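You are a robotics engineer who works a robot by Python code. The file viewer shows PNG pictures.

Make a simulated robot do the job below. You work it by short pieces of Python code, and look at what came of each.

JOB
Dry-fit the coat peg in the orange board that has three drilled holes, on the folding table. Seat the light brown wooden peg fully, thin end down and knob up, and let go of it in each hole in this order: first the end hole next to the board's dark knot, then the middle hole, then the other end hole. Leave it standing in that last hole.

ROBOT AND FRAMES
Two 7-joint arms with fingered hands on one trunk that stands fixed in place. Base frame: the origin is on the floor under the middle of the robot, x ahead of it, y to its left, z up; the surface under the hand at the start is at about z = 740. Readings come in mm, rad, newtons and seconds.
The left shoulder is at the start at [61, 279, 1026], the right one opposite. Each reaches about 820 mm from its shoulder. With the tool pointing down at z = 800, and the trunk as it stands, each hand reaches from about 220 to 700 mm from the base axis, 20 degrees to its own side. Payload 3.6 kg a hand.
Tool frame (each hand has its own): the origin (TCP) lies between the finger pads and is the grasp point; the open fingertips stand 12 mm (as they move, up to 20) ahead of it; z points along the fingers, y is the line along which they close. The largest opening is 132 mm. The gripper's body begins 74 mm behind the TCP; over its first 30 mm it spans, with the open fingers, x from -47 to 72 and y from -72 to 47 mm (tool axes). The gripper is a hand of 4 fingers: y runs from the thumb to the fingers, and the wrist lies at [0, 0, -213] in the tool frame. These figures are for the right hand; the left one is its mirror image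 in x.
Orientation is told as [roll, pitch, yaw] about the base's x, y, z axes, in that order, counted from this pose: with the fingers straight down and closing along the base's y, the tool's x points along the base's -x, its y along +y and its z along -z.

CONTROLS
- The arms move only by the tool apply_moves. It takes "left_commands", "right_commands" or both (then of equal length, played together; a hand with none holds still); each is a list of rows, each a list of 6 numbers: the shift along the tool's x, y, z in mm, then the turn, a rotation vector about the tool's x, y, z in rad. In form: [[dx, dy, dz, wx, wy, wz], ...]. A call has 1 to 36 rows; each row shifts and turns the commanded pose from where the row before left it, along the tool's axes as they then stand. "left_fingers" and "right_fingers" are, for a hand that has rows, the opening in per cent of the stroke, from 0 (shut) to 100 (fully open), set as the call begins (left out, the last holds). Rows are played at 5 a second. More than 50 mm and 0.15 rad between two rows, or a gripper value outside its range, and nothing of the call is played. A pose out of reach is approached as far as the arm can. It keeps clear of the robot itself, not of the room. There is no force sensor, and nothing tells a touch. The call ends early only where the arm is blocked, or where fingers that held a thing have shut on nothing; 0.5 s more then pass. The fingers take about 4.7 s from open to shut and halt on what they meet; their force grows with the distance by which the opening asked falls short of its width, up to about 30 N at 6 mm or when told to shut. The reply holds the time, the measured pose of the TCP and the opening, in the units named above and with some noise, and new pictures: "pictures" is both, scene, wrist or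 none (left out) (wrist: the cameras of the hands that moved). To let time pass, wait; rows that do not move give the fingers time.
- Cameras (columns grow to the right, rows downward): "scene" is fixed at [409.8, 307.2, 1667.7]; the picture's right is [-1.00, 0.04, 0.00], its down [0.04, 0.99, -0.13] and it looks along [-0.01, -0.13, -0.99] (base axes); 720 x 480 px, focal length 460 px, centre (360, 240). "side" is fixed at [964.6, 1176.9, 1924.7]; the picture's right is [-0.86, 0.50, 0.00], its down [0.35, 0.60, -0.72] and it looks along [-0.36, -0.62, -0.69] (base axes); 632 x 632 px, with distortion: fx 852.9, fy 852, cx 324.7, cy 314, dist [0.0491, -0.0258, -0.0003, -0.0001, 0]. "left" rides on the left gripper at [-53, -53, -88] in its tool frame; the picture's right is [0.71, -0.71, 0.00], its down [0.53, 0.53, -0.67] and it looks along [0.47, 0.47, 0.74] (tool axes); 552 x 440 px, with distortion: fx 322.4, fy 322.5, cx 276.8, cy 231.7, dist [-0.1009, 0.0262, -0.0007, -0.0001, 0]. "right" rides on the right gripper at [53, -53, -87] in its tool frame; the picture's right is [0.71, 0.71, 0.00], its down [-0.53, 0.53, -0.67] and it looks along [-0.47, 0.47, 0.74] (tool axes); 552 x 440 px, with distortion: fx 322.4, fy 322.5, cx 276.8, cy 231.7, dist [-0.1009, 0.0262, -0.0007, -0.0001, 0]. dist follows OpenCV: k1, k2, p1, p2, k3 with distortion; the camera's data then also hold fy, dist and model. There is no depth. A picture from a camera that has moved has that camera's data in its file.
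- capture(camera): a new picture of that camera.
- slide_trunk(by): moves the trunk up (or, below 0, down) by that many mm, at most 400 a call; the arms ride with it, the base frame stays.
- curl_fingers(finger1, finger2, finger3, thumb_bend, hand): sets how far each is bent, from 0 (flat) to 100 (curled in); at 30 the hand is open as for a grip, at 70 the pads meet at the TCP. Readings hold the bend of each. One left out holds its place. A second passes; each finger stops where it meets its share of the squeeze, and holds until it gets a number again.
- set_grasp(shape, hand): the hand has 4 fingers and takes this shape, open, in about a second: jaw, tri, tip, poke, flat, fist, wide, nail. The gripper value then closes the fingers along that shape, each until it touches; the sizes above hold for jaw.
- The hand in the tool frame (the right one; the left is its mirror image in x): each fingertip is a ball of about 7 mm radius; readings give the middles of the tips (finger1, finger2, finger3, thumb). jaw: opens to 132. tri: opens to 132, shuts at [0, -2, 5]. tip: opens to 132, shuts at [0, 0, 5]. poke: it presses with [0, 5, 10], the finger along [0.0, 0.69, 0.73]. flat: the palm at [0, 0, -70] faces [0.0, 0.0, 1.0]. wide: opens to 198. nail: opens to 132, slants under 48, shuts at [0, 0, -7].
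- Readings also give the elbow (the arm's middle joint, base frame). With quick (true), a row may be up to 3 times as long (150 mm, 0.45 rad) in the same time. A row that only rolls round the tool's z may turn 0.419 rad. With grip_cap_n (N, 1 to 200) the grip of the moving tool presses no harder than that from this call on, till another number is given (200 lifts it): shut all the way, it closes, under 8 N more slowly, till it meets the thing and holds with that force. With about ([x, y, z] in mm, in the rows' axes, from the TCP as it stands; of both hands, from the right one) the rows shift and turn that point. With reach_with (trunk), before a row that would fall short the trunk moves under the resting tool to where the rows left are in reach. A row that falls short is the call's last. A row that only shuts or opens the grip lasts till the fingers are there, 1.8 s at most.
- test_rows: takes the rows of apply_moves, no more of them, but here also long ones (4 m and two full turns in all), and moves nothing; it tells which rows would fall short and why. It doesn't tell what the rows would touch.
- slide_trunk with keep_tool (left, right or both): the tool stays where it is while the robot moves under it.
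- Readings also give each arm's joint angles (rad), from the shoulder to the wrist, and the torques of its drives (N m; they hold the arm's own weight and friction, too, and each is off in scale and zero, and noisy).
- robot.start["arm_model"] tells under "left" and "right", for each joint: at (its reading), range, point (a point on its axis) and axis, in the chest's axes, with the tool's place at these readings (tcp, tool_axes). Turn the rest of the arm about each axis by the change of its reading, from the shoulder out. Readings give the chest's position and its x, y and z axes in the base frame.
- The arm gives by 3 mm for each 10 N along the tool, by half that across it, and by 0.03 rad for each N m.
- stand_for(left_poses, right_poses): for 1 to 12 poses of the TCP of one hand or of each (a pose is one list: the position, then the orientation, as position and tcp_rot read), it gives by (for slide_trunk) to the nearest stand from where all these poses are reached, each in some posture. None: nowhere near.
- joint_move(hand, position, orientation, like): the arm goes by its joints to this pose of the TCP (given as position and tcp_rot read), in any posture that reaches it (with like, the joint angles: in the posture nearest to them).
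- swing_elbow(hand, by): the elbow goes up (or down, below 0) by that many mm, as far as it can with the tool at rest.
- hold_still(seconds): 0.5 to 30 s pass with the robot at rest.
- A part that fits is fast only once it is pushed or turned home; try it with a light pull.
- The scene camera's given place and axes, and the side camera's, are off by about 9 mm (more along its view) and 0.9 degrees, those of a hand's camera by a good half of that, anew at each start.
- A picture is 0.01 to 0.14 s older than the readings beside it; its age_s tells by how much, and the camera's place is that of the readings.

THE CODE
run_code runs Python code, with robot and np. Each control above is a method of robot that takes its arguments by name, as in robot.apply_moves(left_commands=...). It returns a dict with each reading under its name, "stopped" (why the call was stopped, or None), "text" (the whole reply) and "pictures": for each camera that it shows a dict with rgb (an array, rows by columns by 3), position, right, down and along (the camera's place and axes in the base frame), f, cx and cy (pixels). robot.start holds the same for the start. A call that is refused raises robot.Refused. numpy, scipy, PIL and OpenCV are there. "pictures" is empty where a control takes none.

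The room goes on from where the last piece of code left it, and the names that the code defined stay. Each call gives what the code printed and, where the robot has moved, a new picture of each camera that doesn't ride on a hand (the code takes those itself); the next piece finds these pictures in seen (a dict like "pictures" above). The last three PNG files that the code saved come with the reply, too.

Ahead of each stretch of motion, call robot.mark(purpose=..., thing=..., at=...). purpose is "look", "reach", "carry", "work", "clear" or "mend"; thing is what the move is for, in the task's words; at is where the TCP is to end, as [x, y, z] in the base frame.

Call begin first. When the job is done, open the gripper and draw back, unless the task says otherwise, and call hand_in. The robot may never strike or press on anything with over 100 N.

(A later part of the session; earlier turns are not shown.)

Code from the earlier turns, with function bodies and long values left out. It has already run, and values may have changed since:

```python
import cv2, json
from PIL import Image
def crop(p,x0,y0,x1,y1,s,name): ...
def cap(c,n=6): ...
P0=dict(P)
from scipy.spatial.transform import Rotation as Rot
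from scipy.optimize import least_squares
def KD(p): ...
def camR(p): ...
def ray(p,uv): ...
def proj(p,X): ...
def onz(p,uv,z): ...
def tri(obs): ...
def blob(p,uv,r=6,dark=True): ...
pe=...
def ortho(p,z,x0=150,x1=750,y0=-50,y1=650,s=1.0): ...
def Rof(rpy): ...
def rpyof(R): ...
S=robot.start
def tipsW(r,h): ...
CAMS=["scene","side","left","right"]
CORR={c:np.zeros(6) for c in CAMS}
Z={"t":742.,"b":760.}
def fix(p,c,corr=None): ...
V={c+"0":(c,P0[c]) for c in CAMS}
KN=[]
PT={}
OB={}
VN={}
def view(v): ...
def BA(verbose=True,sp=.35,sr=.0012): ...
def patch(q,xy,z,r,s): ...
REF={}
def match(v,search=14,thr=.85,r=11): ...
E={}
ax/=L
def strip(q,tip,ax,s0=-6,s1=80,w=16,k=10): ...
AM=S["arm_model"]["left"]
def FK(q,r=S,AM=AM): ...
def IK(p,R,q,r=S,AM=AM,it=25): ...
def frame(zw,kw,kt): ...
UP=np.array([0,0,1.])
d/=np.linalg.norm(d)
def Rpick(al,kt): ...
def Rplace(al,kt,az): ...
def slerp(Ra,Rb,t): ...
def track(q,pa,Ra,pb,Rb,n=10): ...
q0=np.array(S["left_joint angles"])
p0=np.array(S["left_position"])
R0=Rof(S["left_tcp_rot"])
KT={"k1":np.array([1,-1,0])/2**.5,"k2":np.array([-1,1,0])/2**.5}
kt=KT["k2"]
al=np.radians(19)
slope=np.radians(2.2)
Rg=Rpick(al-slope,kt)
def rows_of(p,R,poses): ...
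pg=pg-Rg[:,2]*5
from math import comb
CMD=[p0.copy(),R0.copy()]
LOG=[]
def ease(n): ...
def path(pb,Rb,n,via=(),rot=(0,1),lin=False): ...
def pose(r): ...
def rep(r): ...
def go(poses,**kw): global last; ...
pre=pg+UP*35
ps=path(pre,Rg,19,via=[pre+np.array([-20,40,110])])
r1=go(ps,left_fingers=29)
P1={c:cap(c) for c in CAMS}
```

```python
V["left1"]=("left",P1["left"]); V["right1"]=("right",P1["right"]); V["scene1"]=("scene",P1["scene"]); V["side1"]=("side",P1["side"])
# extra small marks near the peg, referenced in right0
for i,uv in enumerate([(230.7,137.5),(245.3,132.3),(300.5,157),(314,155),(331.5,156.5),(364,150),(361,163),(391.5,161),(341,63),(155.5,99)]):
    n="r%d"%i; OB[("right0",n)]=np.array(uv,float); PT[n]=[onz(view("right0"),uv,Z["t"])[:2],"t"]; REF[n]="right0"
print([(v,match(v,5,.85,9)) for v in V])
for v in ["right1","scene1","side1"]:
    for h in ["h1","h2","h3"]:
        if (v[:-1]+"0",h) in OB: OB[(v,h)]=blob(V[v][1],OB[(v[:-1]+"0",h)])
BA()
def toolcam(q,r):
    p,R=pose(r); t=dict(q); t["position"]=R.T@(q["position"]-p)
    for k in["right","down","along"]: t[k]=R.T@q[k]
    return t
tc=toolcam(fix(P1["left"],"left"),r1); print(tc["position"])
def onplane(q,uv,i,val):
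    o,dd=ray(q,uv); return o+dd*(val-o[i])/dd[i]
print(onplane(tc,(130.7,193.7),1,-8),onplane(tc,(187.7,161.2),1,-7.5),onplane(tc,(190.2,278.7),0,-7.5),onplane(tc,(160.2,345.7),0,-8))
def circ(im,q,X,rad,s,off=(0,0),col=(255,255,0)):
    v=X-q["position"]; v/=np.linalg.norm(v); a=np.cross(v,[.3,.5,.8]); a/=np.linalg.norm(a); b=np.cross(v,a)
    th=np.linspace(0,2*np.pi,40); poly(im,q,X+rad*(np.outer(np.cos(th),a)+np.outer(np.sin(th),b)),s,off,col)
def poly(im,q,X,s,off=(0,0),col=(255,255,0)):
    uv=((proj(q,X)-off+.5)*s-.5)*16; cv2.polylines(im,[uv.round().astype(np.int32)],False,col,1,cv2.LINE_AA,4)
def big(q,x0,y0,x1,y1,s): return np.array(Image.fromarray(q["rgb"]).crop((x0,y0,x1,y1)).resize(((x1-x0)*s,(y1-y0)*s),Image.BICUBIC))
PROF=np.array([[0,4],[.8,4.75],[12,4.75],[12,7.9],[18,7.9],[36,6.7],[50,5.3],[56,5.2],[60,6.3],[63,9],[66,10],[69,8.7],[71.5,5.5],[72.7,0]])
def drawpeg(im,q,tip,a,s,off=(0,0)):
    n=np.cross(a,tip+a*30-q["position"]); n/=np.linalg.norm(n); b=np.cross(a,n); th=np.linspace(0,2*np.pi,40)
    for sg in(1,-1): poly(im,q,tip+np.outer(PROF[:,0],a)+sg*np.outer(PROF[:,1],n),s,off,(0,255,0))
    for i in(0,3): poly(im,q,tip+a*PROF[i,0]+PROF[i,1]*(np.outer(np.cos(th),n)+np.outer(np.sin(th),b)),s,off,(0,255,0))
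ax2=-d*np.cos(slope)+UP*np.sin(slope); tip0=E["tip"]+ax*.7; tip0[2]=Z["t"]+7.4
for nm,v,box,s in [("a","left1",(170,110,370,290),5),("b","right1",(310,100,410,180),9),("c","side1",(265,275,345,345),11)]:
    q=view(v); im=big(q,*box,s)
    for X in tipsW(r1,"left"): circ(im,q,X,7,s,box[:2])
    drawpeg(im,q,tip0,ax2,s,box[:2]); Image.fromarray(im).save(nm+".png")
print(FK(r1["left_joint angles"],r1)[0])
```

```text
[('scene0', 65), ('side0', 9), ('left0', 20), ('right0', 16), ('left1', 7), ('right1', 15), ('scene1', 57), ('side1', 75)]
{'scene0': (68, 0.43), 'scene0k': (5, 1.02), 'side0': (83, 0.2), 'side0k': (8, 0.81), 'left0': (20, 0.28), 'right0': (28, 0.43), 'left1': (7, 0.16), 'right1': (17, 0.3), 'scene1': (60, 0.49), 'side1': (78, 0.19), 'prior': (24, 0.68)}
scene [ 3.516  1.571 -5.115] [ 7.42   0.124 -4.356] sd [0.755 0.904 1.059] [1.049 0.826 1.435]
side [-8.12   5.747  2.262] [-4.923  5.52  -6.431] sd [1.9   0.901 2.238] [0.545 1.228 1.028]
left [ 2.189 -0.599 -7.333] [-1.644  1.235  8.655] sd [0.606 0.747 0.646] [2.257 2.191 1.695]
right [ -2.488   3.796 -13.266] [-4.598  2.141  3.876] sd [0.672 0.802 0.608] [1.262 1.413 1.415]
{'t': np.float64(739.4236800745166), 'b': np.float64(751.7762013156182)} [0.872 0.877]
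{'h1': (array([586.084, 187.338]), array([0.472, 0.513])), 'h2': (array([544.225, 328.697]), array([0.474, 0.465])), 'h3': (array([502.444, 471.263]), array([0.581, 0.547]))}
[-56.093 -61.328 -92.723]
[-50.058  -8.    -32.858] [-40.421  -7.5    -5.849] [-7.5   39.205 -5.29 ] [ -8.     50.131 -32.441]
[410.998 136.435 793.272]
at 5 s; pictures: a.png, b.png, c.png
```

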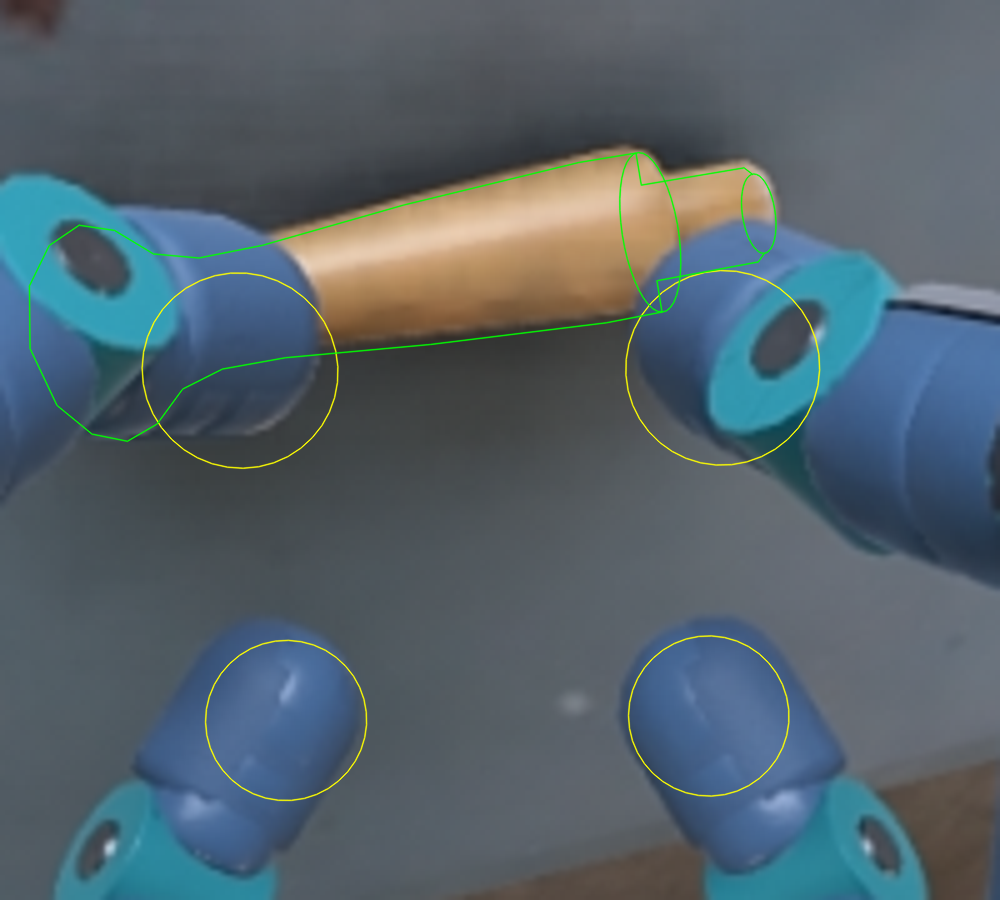

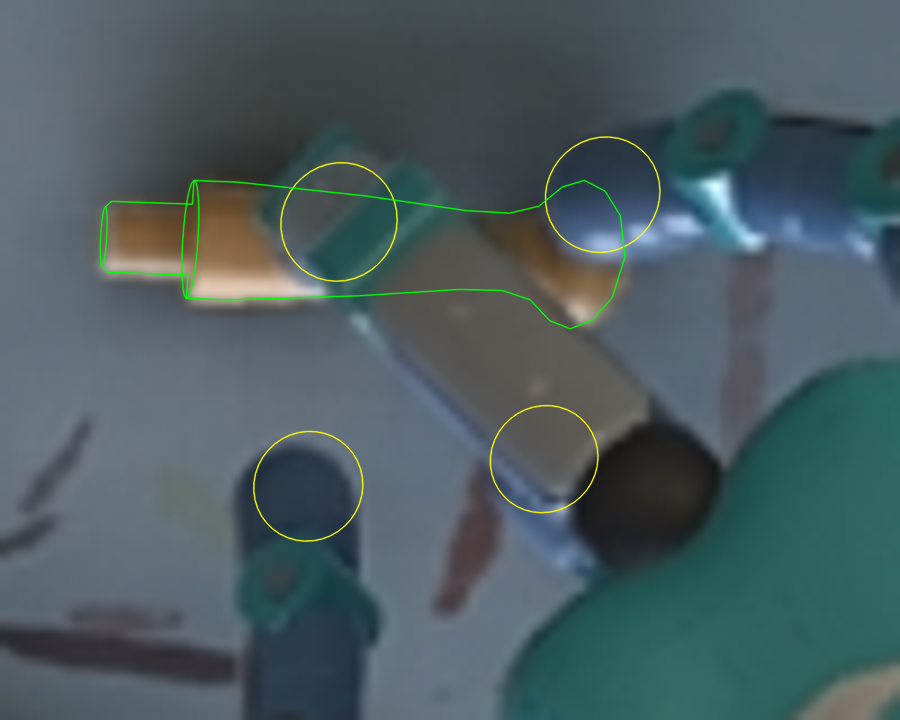

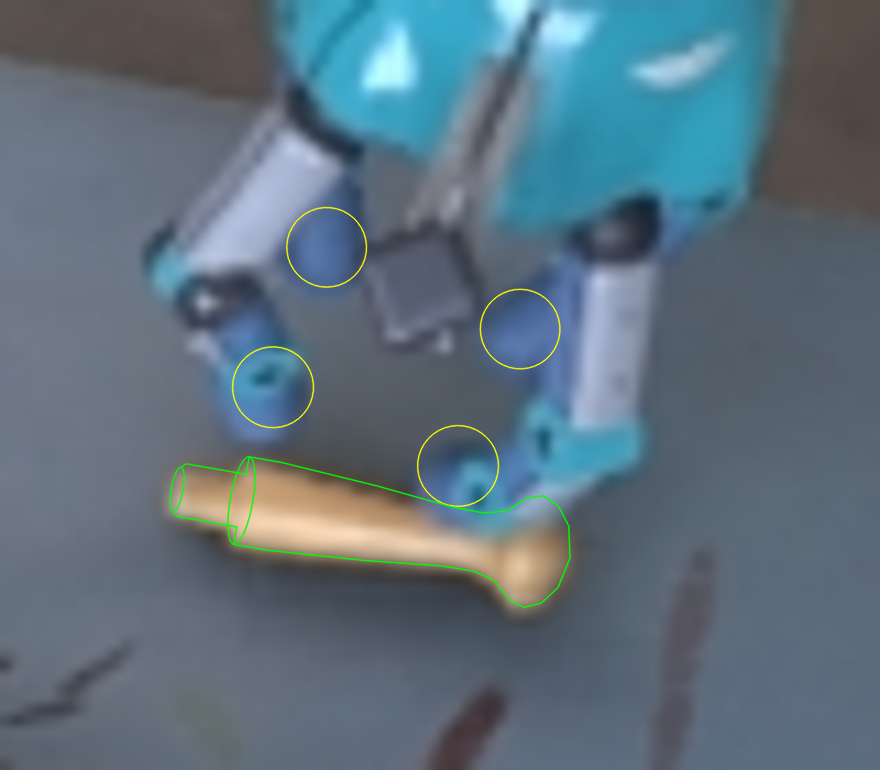

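```python
print(P1["left"]["position"], robot.capture(camera="left")["pictures"]["left"]["position"])
t=robot.test_rows(left_commands=[[0,0,0,0,0,0]]); print(t)
print(tipsW(r1,"left"))
print(toolcam(P1["left"],r1)["position"],toolcam(P0["left"],S)["position"])
```

```text
[449.4 206.8 875.7] [449.4 206.8 875.7]
{'stopped': None, 'text': 'every row is in reach\nleft fingertips at the last pose, as now bent (base frame): [[414.0, 160.0, 782.0], [387.0, 135.0, 782.0], [412.0, 109.0, 792.0], [437.0, 135.0, 792.0]]', 'every row is in reach': '', 'left fingertips at the last pose, as now bent (base frame)': [[414.0, 160.0, 782.0], [387.0, 135.0, 782.0], [412.0, 109.0, 792.0], [437.0, 135.0, 792.0]], 'pictures': {}}
[[412.724 159.236 781.743]
 [386.116 134.057 781.125]
 [410.818 108.728 791.647]
 [435.765 135.002 791.363]]
[-53.856 -55.996 -87.675] [-53.341 -53.16  -89.2  ]
at 5 s; pictures: scene, side
```

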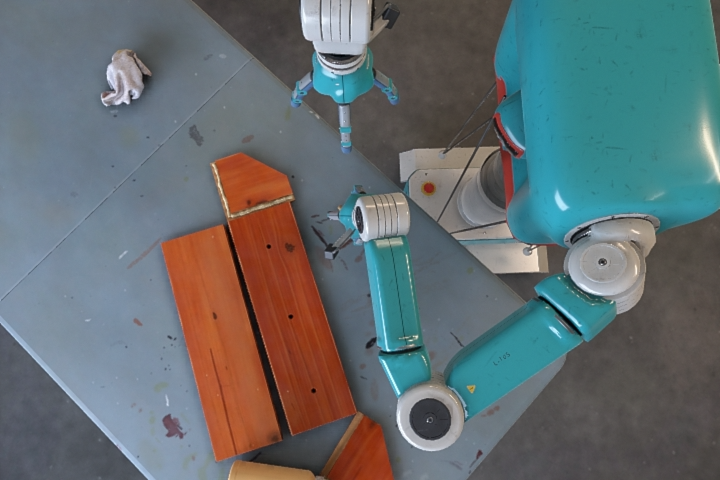

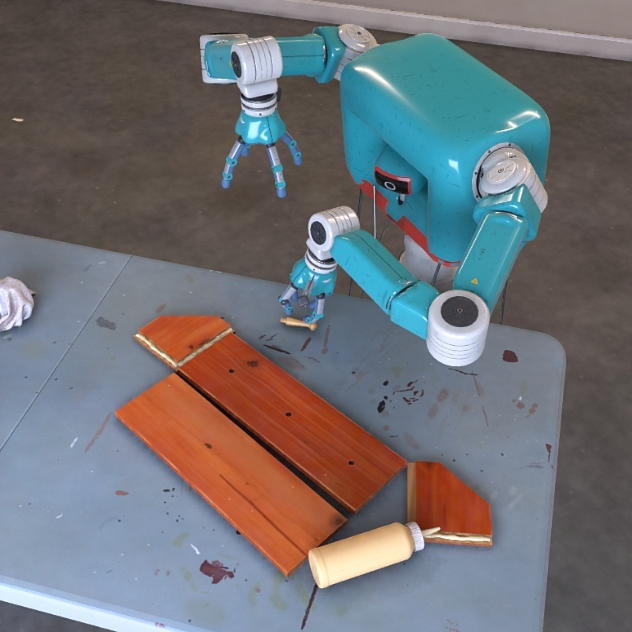

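```python
def meanrot(Rs): return Rot.from_matrix(np.array(Rs)).mean().as_matrix()
Rm=[camR(toolcam(P1["left"],r1)),camR(toolcam(P0["left"],S))]; print(Rm[0].T,Rm[1].T,camR(toolcam(P0["right"],S)).T,toolcam(P0["right"],S)["position"],toolcam(P1["right"],r1)["position"])
el=np.arcsin(.7437); Rn=np.array([[1,-1,0]/np.sqrt(2),[np.sin(el)/2**.5,np.sin(el)/2**.5,-np.cos(el)],[np.cos(el)/2**.5,np.cos(el)/2**.5,np.sin(el)]]).T
def TC(p):
    q=dict(p); q["position"]=np.array([-53.2,-53.2,-87.6]); q["right"],q["down"],q["along"]=Rn.T; return fix(q,"left")
def tcp_from(q):
    t=TC(q); R=camR(q)@camR(t).T; return q["position"]-R@t["position"],R
BA(sp=.8,sr=.002)
print(VN)
print(tcp_from(view("left1"))[0],tcp_from(view("left0"))[0],TC(P1["left"])["position"])
def ideal(a): return np.array([[-a,0,5],[0,a,5],[a,0,5],[0,-a,5.]])
t=TC(P1["left"]); box=(170,110,370,290); im=big(t,*box,5)
for X in ideal(25.9): circ(im,t,X,7,5,box[:2])
Image.fromarray(im).save("a.png")
t=TC(P0["left"]); im=big(t,0,0,552,440,2)
for X in ideal(73): circ(im,t,X,7,2)
Image.fromarray(im).save("b.png")
```

```text
[[ 0.706 -0.708  0.001]
 [ 0.527  0.524 -0.669]
 [ 0.473  0.473  0.743]] [[ 0.708 -0.706 -0.002]
 [ 0.524  0.527 -0.669]
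 [ 0.474  0.473  0.743]] [[ 0.705  0.709  0.001]
 [-0.528  0.526 -0.667]
 [-0.473  0.47   0.745]] [ -40.201 -433.123 -101.9  ] [ 243.915  -20.764 -282.769]
{'scene0': (68, 0.43), 'scene0k': (5, 1.0), 'side0': (83, 0.19), 'side0k': (8, 0.8), 'left0': (20, 0.27), 'right0': (28, 0.43), 'left1': (7, 0.14), 'right1': (17, 0.29), 'scene1': (60, 0.49), 'side1': (78, 0.19), 'prior': (24, 0.66)}
scene [ 3.603  1.569 -4.72 ] [ 7.67   0.299 -4.743] sd [0.759 0.905 1.105] [1.084 0.837 1.497]
side [-7.489  5.748  2.915] [-4.923  5.181 -6.688] sd [1.959 0.908 2.338] [0.546 1.252 1.076]
left [ 2.598 -0.663 -6.95 ] [-1.688  0.404  7.582] sd [0.831 0.963 0.871] [2.819 2.484 2.131]
right [ -2.495   3.218 -13.064] [-4.414  2.311  3.484] sd [0.84  1.016 0.793] [1.653 1.79  1.788]
{'t': np.float64(739.0530005322677), 'b': np.float64(751.4105004309208)} [0.954 0.955]
{'h1': (array([585.808, 187.128]), array([0.503, 0.602])), 'h2': (array([543.895, 328.466]), array([0.517, 0.547])), 'h3': (array([502.061, 471.009]), array([0.631, 0.615]))}
{'left0': array([ 0.731, -0.268, -0.108,  0.   ,  0.001,  0.   ]), 'right0': array([-0.106,  0.137, -0.129, -0.   ,  0.   ,  0.   ]), 'left1': array([-0.546,  0.22 , -0.07 , -0.   , -0.001,  0.   ]), 'right1': array([-0.07 ,  0.094, -0.205, -0.   ,  0.   ,  0.   ])}
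[412.517 136.364 792.061] [ 323.403  388.315 1016.161] [-54.997 -58.671 -92.326]
at 5 s; pictures: a.png, b.png
```

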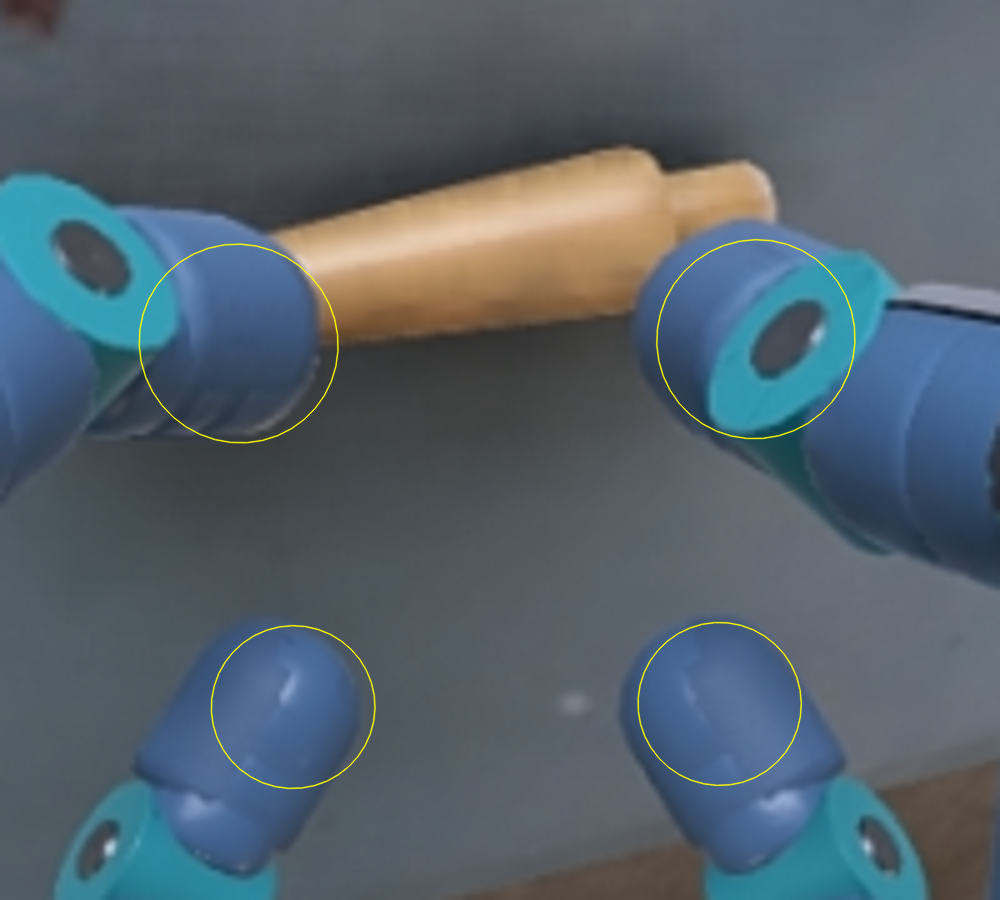

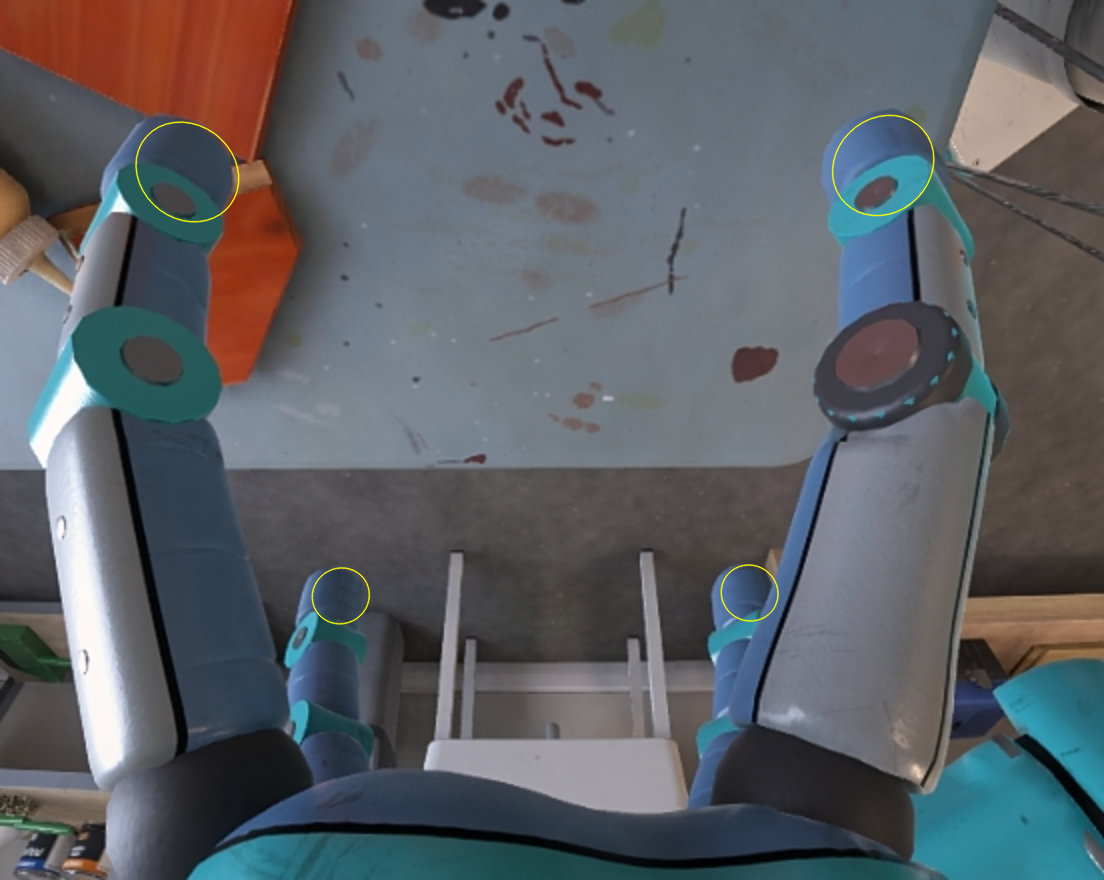

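```python
def TCn(p):
    q=dict(p); q["position"]=np.array([-53.2,-53.2,-87.6]); q["right"],q["down"],q["along"]=Rn.T; return q
TK=[(X,np.array(uv)) for X,uv in zip(np.r_[ideal(25.9),ideal(73)],[(213.5,176.5),(225.1,249.9),(310.1,249.1),(316.9,175.1),(88.5,84.5),(167,297.5),(370.5,296),(438,81.5)])]
from scipy.sparse import lil_matrix
for v in ["scene1","side1"]: V.pop(v)
def BA(verbose=True,sp=.9,sr=.002):
    names=[n for n in PT if sum((v,n) in OB for v in V)>=2]; ix={n:i for i,n in enumerate(names)}
    hv=[v for v in V if V[v][0] in("left","right")]
    x0=np.r_[np.concatenate([CORR[c] for c in CAMS]),Z["t"],Z["b"],np.concatenate([VN.get(v,np.zeros(6)) for v in hv]),np.concatenate([PT[n][0] for n in names])]
    o=26+6*len(hv); isb=np.array([PT[n][1]=="b" for n in names])
    per={v:([ix[n] for n in names if (v,n) in OB],np.array([OB[(v,n)] for n in names if (v,n) in OB])) for v in V}
    kn={v:(np.array([k[1] for k in KN if k[0]==v]),np.array([k[2] for k in KN if k[0]==v])) for v in V}
    tn=TCn(P0["left"])
    def res(x,split=False):
        X=np.c_[x[o:].reshape(-1,2),np.where(isb,x[25],x[24])]; out={}; 
        for v,(c,p) in V.items():
            i=CAMS.index(c); q=fix(p,c,x[6*i:6*i+6])
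            if v in hv: j=26+6*hv.index(v); q=fix(q,c,x[j:j+6])
            if len(per[v][0]):
                e=(proj(q,X[per[v][0]])-per[v][1])/(.25 if c=="left" else .15); n=np.linalg.norm(e,axis=1,keepdims=True)+1e-9
                out[v]=(e*np.sqrt(4*np.log1p(n*n/4))/n).ravel()
            if len(kn[v][0]): out[v+"k"]=((proj(q,kn[v][0])-kn[v][1])/1.5).ravel()
        out["tool"]=((proj(fix(tn,"left",x[12:18]),np.array([k[0] for k in TK]))-np.array([k[1] for k in TK]))/1.2).ravel()
        out["prior"]=np.r_[x[:12]/np.tile([6,6,12,.01,.01,.01],2),x[12:24]/np.tile([3,3,8,.006,.006,.006],2),(x[24]-740)/4,x[26:o]/np.tile([sp]*3+[sr]*3,len(hv))]
        return out if split else np.concatenate(list(out.values()))
    s=least_squares(res,x0,x_scale="jac",max_nfev=12); x=s.x
    for i,c in enumerate(CAMS): CORR[c]=x[6*i:6*i+6]
    Z["t"],Z["b"]=x[24],x[25]
    for j,v in enumerate(hv): VN[v]=x[26+6*j:32+6*j]
    for n in names: PT[n][0]=x[o+2*ix[n]:o+2*ix[n]+2]
    sd=np.sqrt(np.diag(np.linalg.pinv(s.jac.T@s.jac)))
    if verbose:
        print({k:(len(e)//2,round(float(np.sqrt((e**2).mean())),2)) for k,e in res(x,True).items()})
        for i,c in enumerate(CAMS): print(c,CORR[c][:3],CORR[c][3:]*1000,"sd",sd[6*i:6*i+3],sd[6*i+3:6*i+6]*1000)
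        print(Z,sd[24:26]); print({n:(PT[n][0],sd[o+2*ix[n]:o+2*ix[n]+2]) for n in["h1","h2","h3"]})
BA()
pv,Rv=tcp_from(view("left1")); print(pv,rpyof(Rv),tcp_from(view("left0"))[0])
for k,f in pe.items():
    E[k],e=tri([(view(c+"0"),f[c]) for c in f]); print(k,E[k],e)
ax=E["top"]-E["tip"]; ax/=np.linalg.norm(ax); d=-ax.copy(); d[2]=0; d/=np.linalg.norm(d)
ax2=-d*np.cos(slope)+UP*np.sin(slope); tip0=E["tip"]+ax*.7; tip0[2]=Z["t"]+7.4
q=view("left1"); im=big(q,*box,5); drawpeg(im,q,tip0,ax2,5,box[:2]); Image.fromarray(im).save("a.png")
q=view("right0"); im=big(q,310,100,390,155,12); drawpeg(im,q,tip0,ax2,12,(310,100)); Image.fromarray(im).save("b.png")
```

```text
{'scene0': (68, 0.55), 'scene0k': (5, 0.46), 'side0': (79, 0.31), 'side0k': (8, 0.41), 'left0': (20, 0.31), 'right0': (28, 0.56), 'left1': (7, 0.22), 'right1': (17, 0.39), 'tool': (8, 0.5), 'prior': (24, 0.61)}
scene [ 3.837  1.689 -4.67 ] [ 8.204  0.029 -6.448] sd [0.861 0.932 1.933] [0.9   0.798 1.877]
side [-5.592  5.528  2.833] [-4.97   3.868 -7.885] sd [2.281 0.929 3.964] [0.455 1.43  1.336]
left [ 3.785 -0.279 -6.456] [-1.44   1.47   5.937] sd [0.35  0.36  0.343] [2.507 2.367 1.847]
right [ -3.128   2.999 -13.129] [-4.444  3.447  2.263] sd [0.984 1.008 1.096] [1.517 1.874 1.934]
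{'t': np.float64(738.8169656741663), 'b': np.float64(751.2184087829003)} [1.022 1.009]
{'h1': (array([585.749, 187.006]), array([0.727, 0.694])), 'h2': (array([543.665, 328.353]), array([0.699, 0.677])), 'h3': (array([501.517, 470.786]), array([0.796, 0.88 ]))}
[412.14  137.288 791.71 ] [-0.208  0.207  1.536] [ 324.051  388.213 1016.208]
tip [442.77  108.107 745.981] [array([0.1, 0.1]), array([ 0.2, -0. ]), array([-0.5,  0.2])]
top [391.474 160.489 749.391] [array([0.6, 0. ]), array([-0.4,  0.1]), array([-0.3,  0.4])]
at 5 s; pictures: a.png, b.png
```

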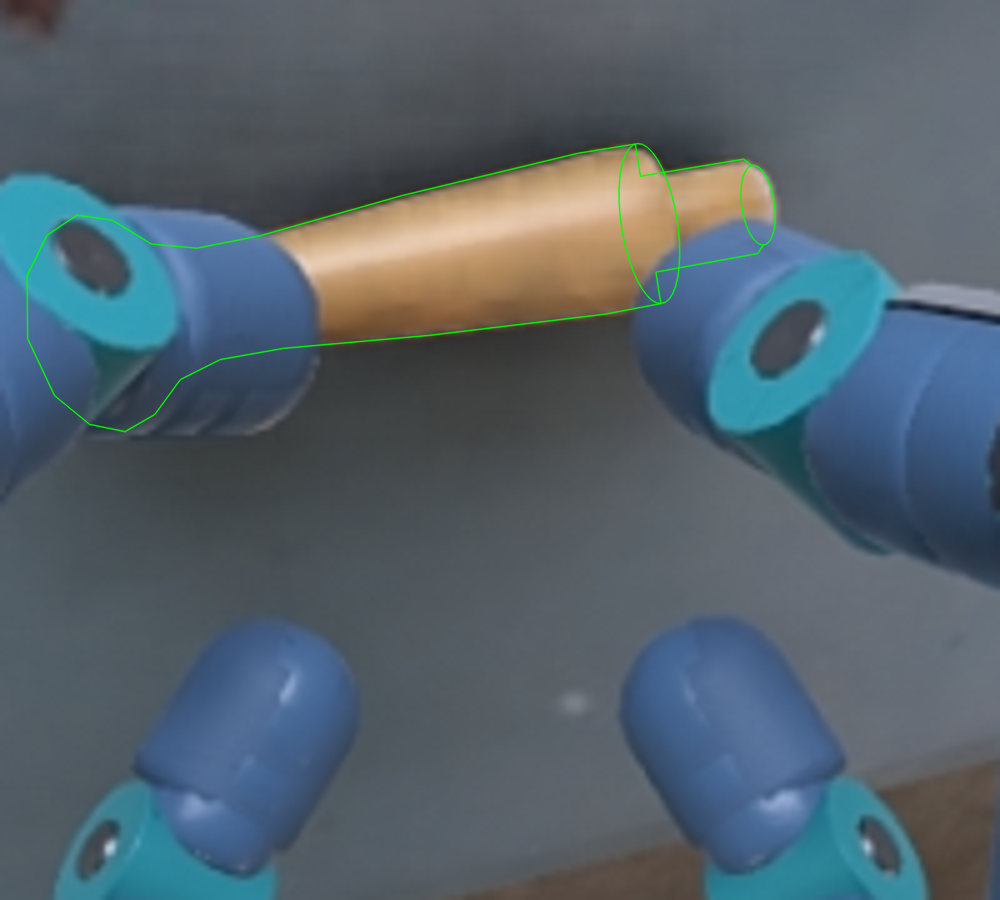

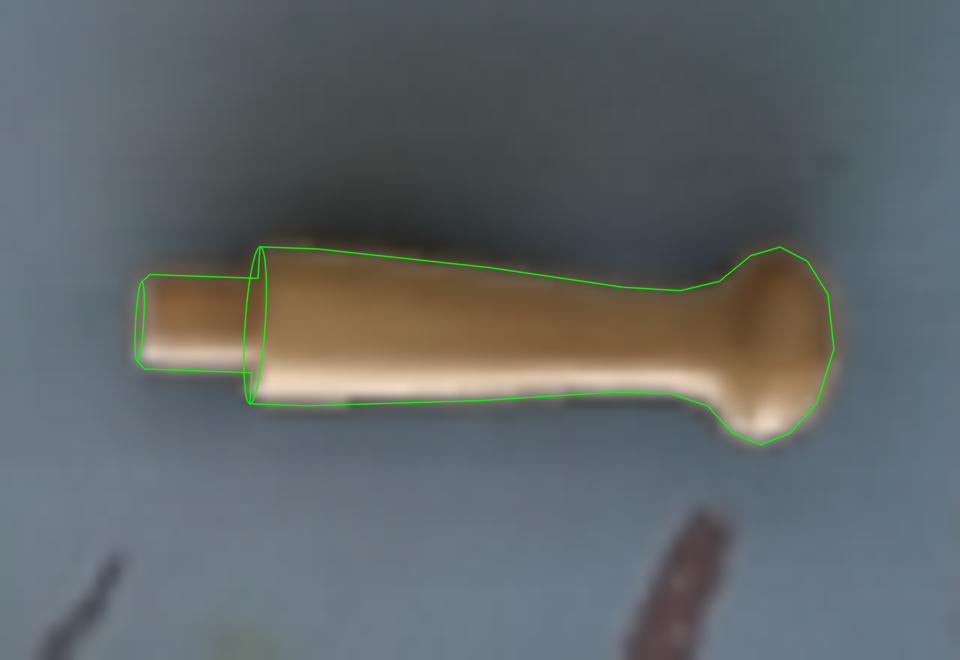

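```python
CMD[0]=pv+np.array([.5,-.3,0])
al=np.radians(15); Rg=Rpick(al-slope,kt)
A=tip0+ax2*66.3; A[2]=Z["t"]+8.0
pg=A-Rg@(kt*16.8+np.array([0,0,5.])); print(pg)
robot.mark(purpose="reach",thing="light brown wooden peg",at=pg.round(1).tolist())
r2=go(path(pg,Rg,7,via=[pg+UP*24,pg+UP*14]),left_fingers=34)
P2={c:cap(c) for c in CAMS}
V["left2"]=("left",P2["left"]); print(match("left2",5,.85,9)); BA()
pv,Rv=tcp_from(view("left2")); print("vision",pv,rpyof(Rv),rpyof(Rg),"cam",tcp_from(fix(P2["left"],"left"))[0])
for nm,q,box,s in [("a",view("left2"),(150,110,400,290),5),("b",fix(P2["right"],"right"),(310,90,410,170),9),("c",fix(P2["side"],"side"),(265,280,345,350),11)]:
    im=big(q,*box,s)
    for X in pv+ideal(r2["left_finger_gap"]/2+7)@Rv.T: circ(im,q,X,7,s,box[:2])
    drawpeg(im,q,tip0,ax2,s,box[:2]); Image.fromarray(im).save(nm+".png")
```

```text
[406.615 145.028 755.415]
t 6.6 stopped None | p [405.5 145.2 757.6] err [-1.115  0.172  2.185] rot err [-3.735 -1.594 -4.476] gap 44.8
  tips [[-29.5, 0.0, 4.7], [-0.1, 28.7, 5.0], [29.4, 0.7, 4.4], [-0.1, -29.2, 5.0]] bend [57.0, 57.0, 56.0, 56.0]
  q [1.152, 0.918, -1.086, 2.171, -1.929, 1.454, 1.431] tau [6.72, 3.75, 3.55, 0.99, -0.12, -0.17, -0.01] elbow [302.4, 461.5, 955.8] chest [21.9, 0.8, 1014.7]
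6
{'scene0': (68, 0.56), 'scene0k': (5, 0.49), 'side0': (79, 0.31), 'side0k': (8, 0.44), 'left0': (20, 0.31), 'right0': (28, 0.58), 'left1': (7, 0.34), 'right1': (17, 0.38), 'left2': (6, 1.29), 'tool': (8, 0.51), 'prior': (27, 0.61)}
scene [ 3.742  1.51  -4.779] [ 8.278 -0.058 -6.874] sd [0.841 0.914 1.887] [0.898 0.794 1.84 ]
side [-5.292  5.406  2.667] [-4.984  3.507 -8.175] sd [2.245 0.874 3.745] [0.455 1.406 1.31 ]
left [ 3.789 -0.324 -6.484] [-1.787  1.222  6.299] sd [0.337 0.355 0.342] [2.469 2.273 1.765]
right [ -3.523   3.017 -13.198] [-4.414  3.719  1.95 ] sd [0.929 0.927 1.085] [1.517 1.859 1.916]
{'t': np.float64(738.7969691161978), 'b': np.float64(751.2011154341842)} [0.838 0.831]
{'h1': (array([585.949, 186.823]), array([0.646, 0.623])), 'h2': (array([543.794, 328.178]), array([0.637, 0.618])), 'h3': (array([501.572, 470.617]), array([0.754, 0.819]))}
vision [406.051 145.305 757.874] [-0.162  0.161  1.545] [-0.159  0.157  1.548] cam [406.818 144.366 758.042]
at 7 s; pictures: scene, side, a.png, b.png, c.png
```

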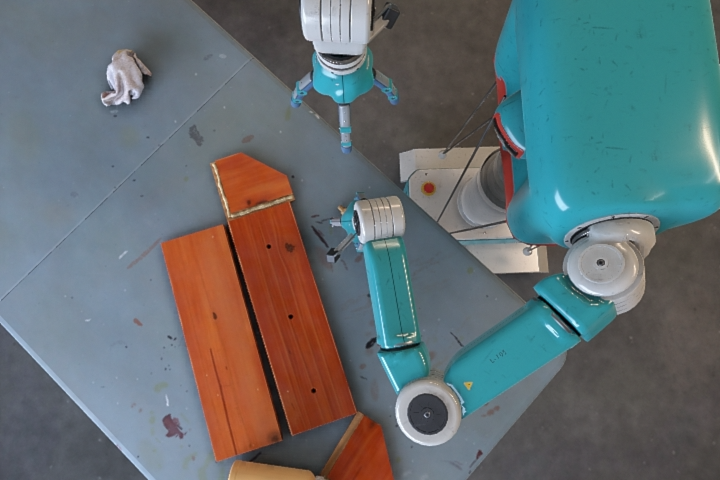

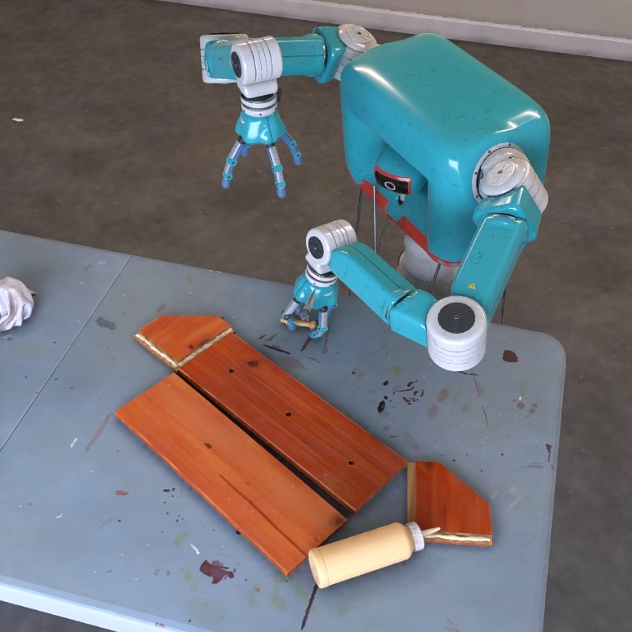

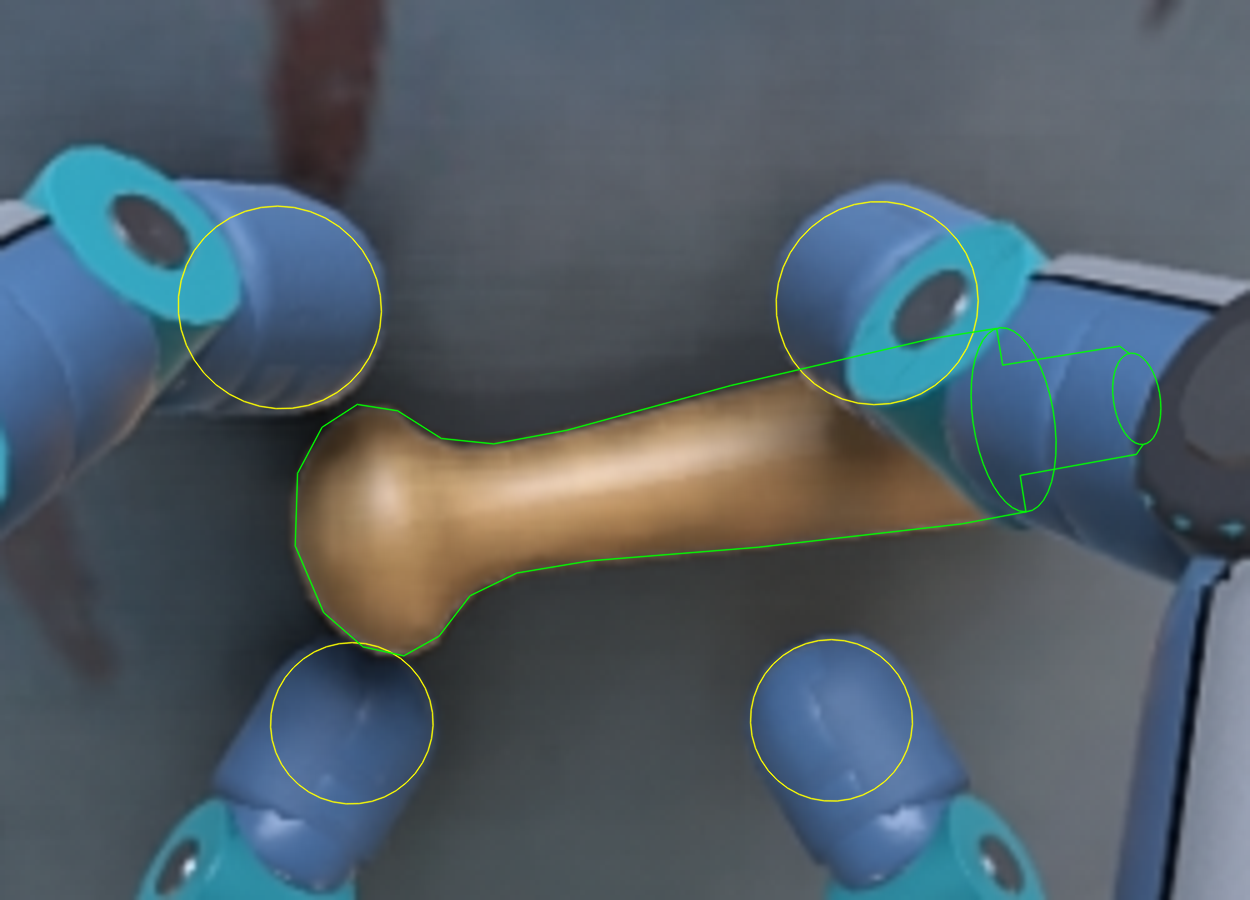

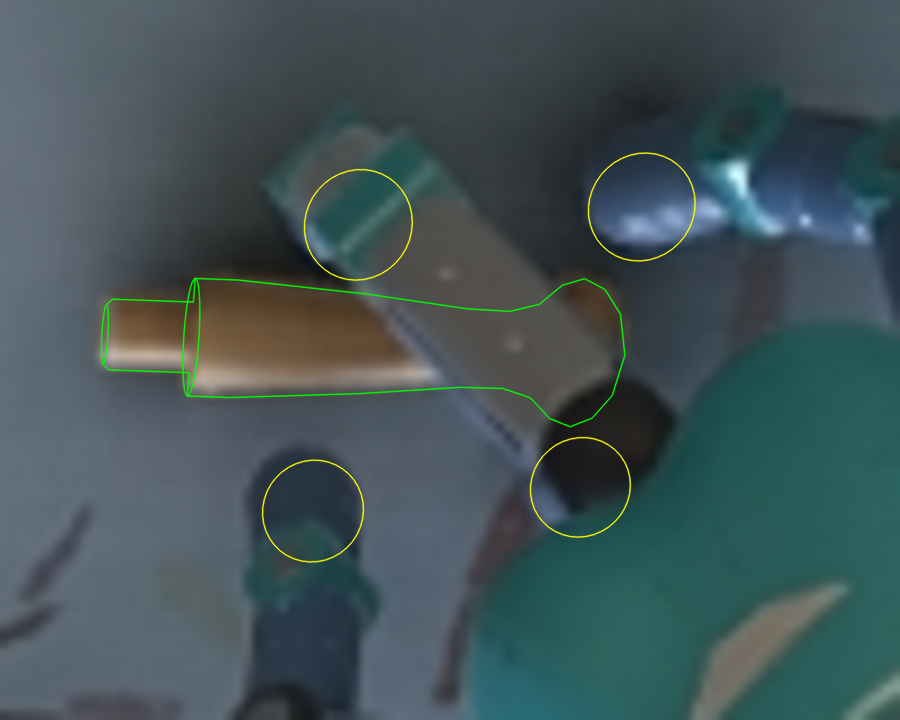

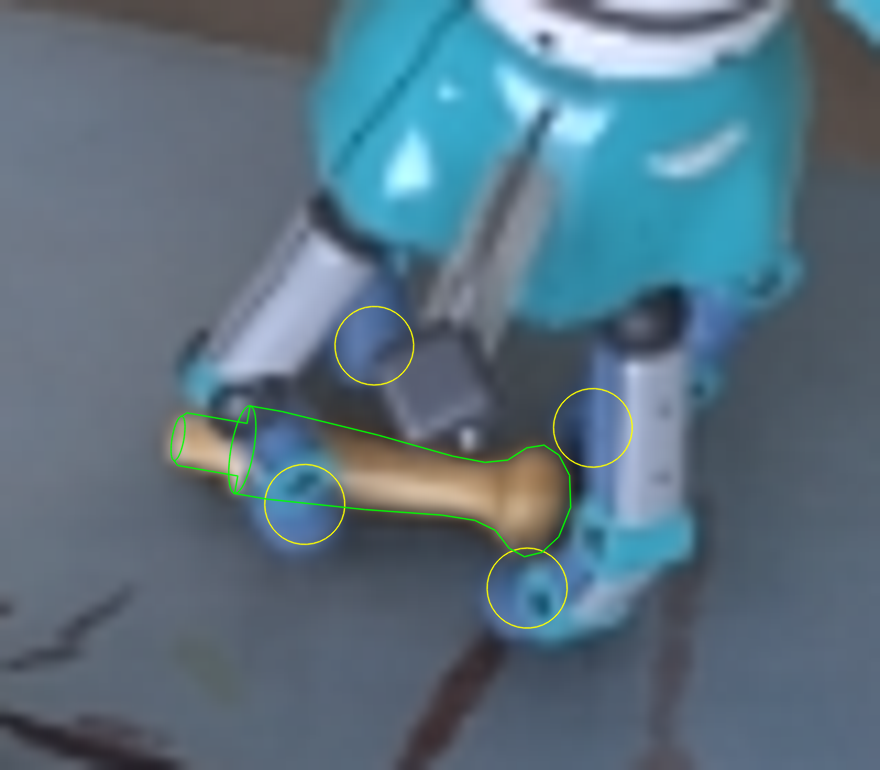

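```python
def Jac(r):
    x,Rx,pts,axs=FK(r["left_joint angles"],r); return np.cross(axs,x-pts)/1000
def dF(ra,rb):
    J=Jac(rb); dt=np.array(rb["left_joint torques"])-ra["left_joint torques"]; f=np.linalg.lstsq(-J,dt,rcond=None)[0]; return f,dt+J@f
print(Jac(r2).T,dF(r1,r2))
print(Jac(r1)[:,2])
crop(P2["side"],280,295,340,350,15,"a.png"); crop(P2["left"],0,0,552,440,2,"b.png"); crop(P2["scene"],315,190,375,250,14,"c.png")
```

```text
[[ 0.224  0.183  0.203 -0.29  -0.208 -0.024  0.   ]
 [-0.115  0.416 -0.118 -0.137 -0.029  0.208  0.   ]
 [ 0.349  0.027  0.322  0.076 -0.028 -0.038 -0.   ]] (array([ 2.026, -1.377,  2.686]), array([ 0.141,  0.331, -0.392,  0.427, -0.467, -0.588, -0.04 ]))
[ 0.356  0.031  0.335  0.054 -0.038 -0.049 -0.   ]
at 7 s; pictures: a.png, b.png, c.png
```

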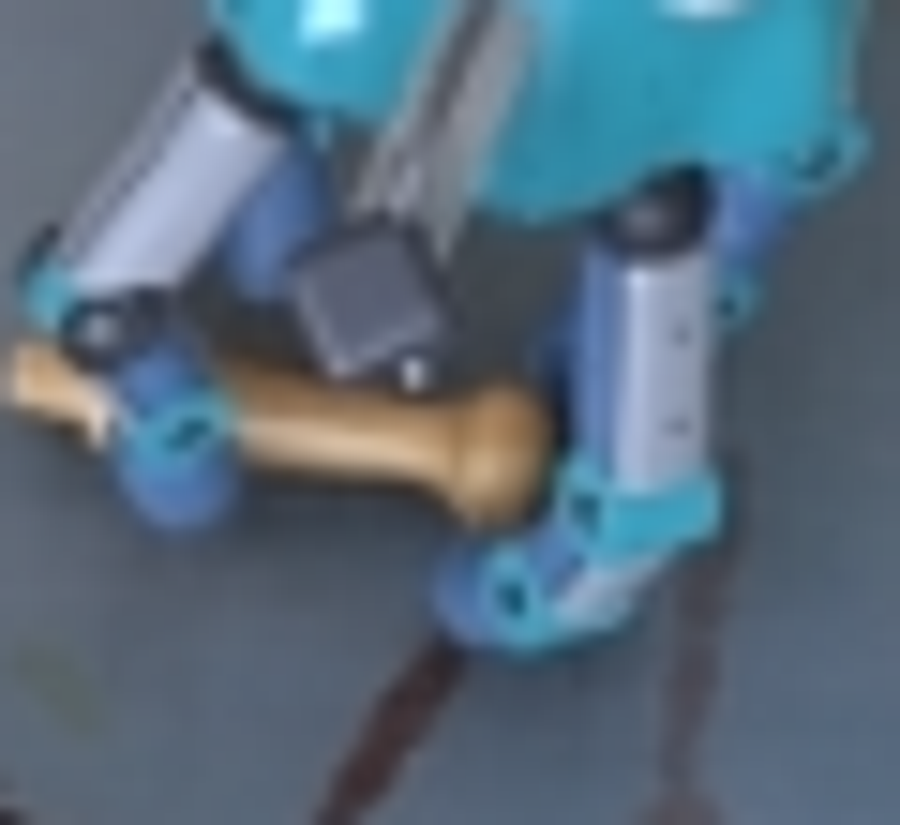

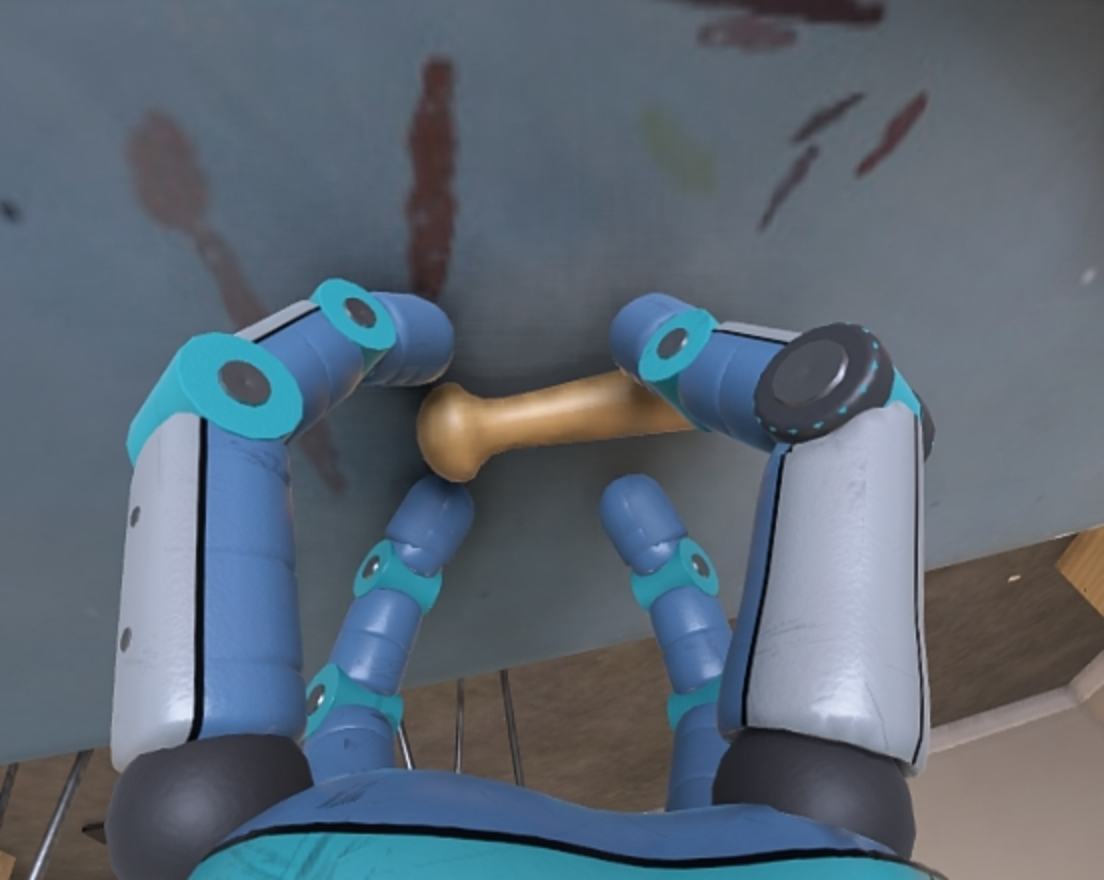

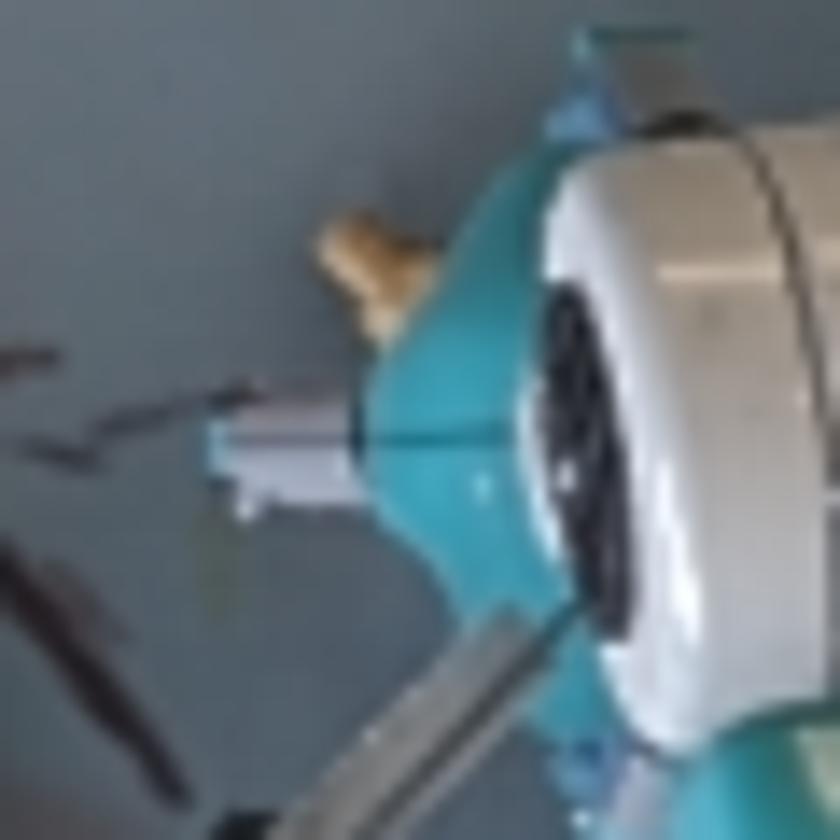

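```python
al=np.radians(12); Rg=Rpick(al-slope,kt)
A=tip0+ax2*66.0; A[2]=Z["t"]+8.3
pg=A-Rg@(kt*16.8+np.array([0,0,5.])); print(pg)
robot.mark(purpose="reach",thing="light brown wooden peg",at=pg.round(1).tolist())
r3=go([(pg,Rg)]*7,left_fingers=0,grip_cap_n=7)
P3={c:cap(c) for c in CAMS}
def locate(p,name,search=5):
    V[name]=("left",p); VN.pop(name,None); n=match(name,search,.85,9)
    ns=[k for k in PT if (name,k) in OB]; X=np.array([np.r_[PT[k][0],Z[PT[k][1]]] for k in ns]); U=np.array([OB[(name,k)] for k in ns]); q=fix(p,"left")
    if n:
        s=least_squares(lambda x:np.r_[((proj(fix(q,"left",x),X)-U)/.4).ravel(),x/np.r_[[1]*3,[.002]*3]],np.zeros(6),loss="soft_l1",x_scale="jac"); VN[name]=s.x
    return tcp_from(view(name))+(n,)
pv,Rv,n=locate(P3["left"],"left3"); print("vision",pv,n,dF(r1,r3)[0])
for nm,q,box,s in [("a",view("left3"),(150,110,400,290),5),("b",fix(P3["right"],"right"),(310,90,410,170),9),("c",fix(P3["side"],"side"),(265,280,345,350),11)]:
    im=big(q,*box,s)
    for X in pv+np.array(r3["left_fingertips"])@Rv.T: circ(im,q,X,7,s,box[:2])
    drawpeg(im,q,tip0,ax2,s,box[:2]); Image.fromarray(im).save(nm+".png")
```

```text
[407.125 144.507 754.884]
t 8.8 stopped None | p [405.  142.8 755. ] err [-2.125 -1.707  0.116] rot err [-0.379 -1.446 -2.802] gap 21.9
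  tips [[-20.4, 0.9, 5.0], [-0.2, 20.0, 5.3], [12.5, 0.1, 4.3], [0.3, -13.6, 3.4]] bend [62.0, 62.0, 67.0, 64.0]
  q [1.176, 0.888, -1.1, 2.129, -1.894, 1.492, 1.422] tau [7.27, 3.6, 4.62, 0.6, -0.23, -0.04, -0.02] elbow [313.5, 450.9, 955.5] chest [21.8, 0.9, 1014.7]
vision [406.397 144.077 756.042] 6 [ 0.701 -0.799  1.534]
at 9 s; pictures: scene, side, a.png, b.png, c.png
```

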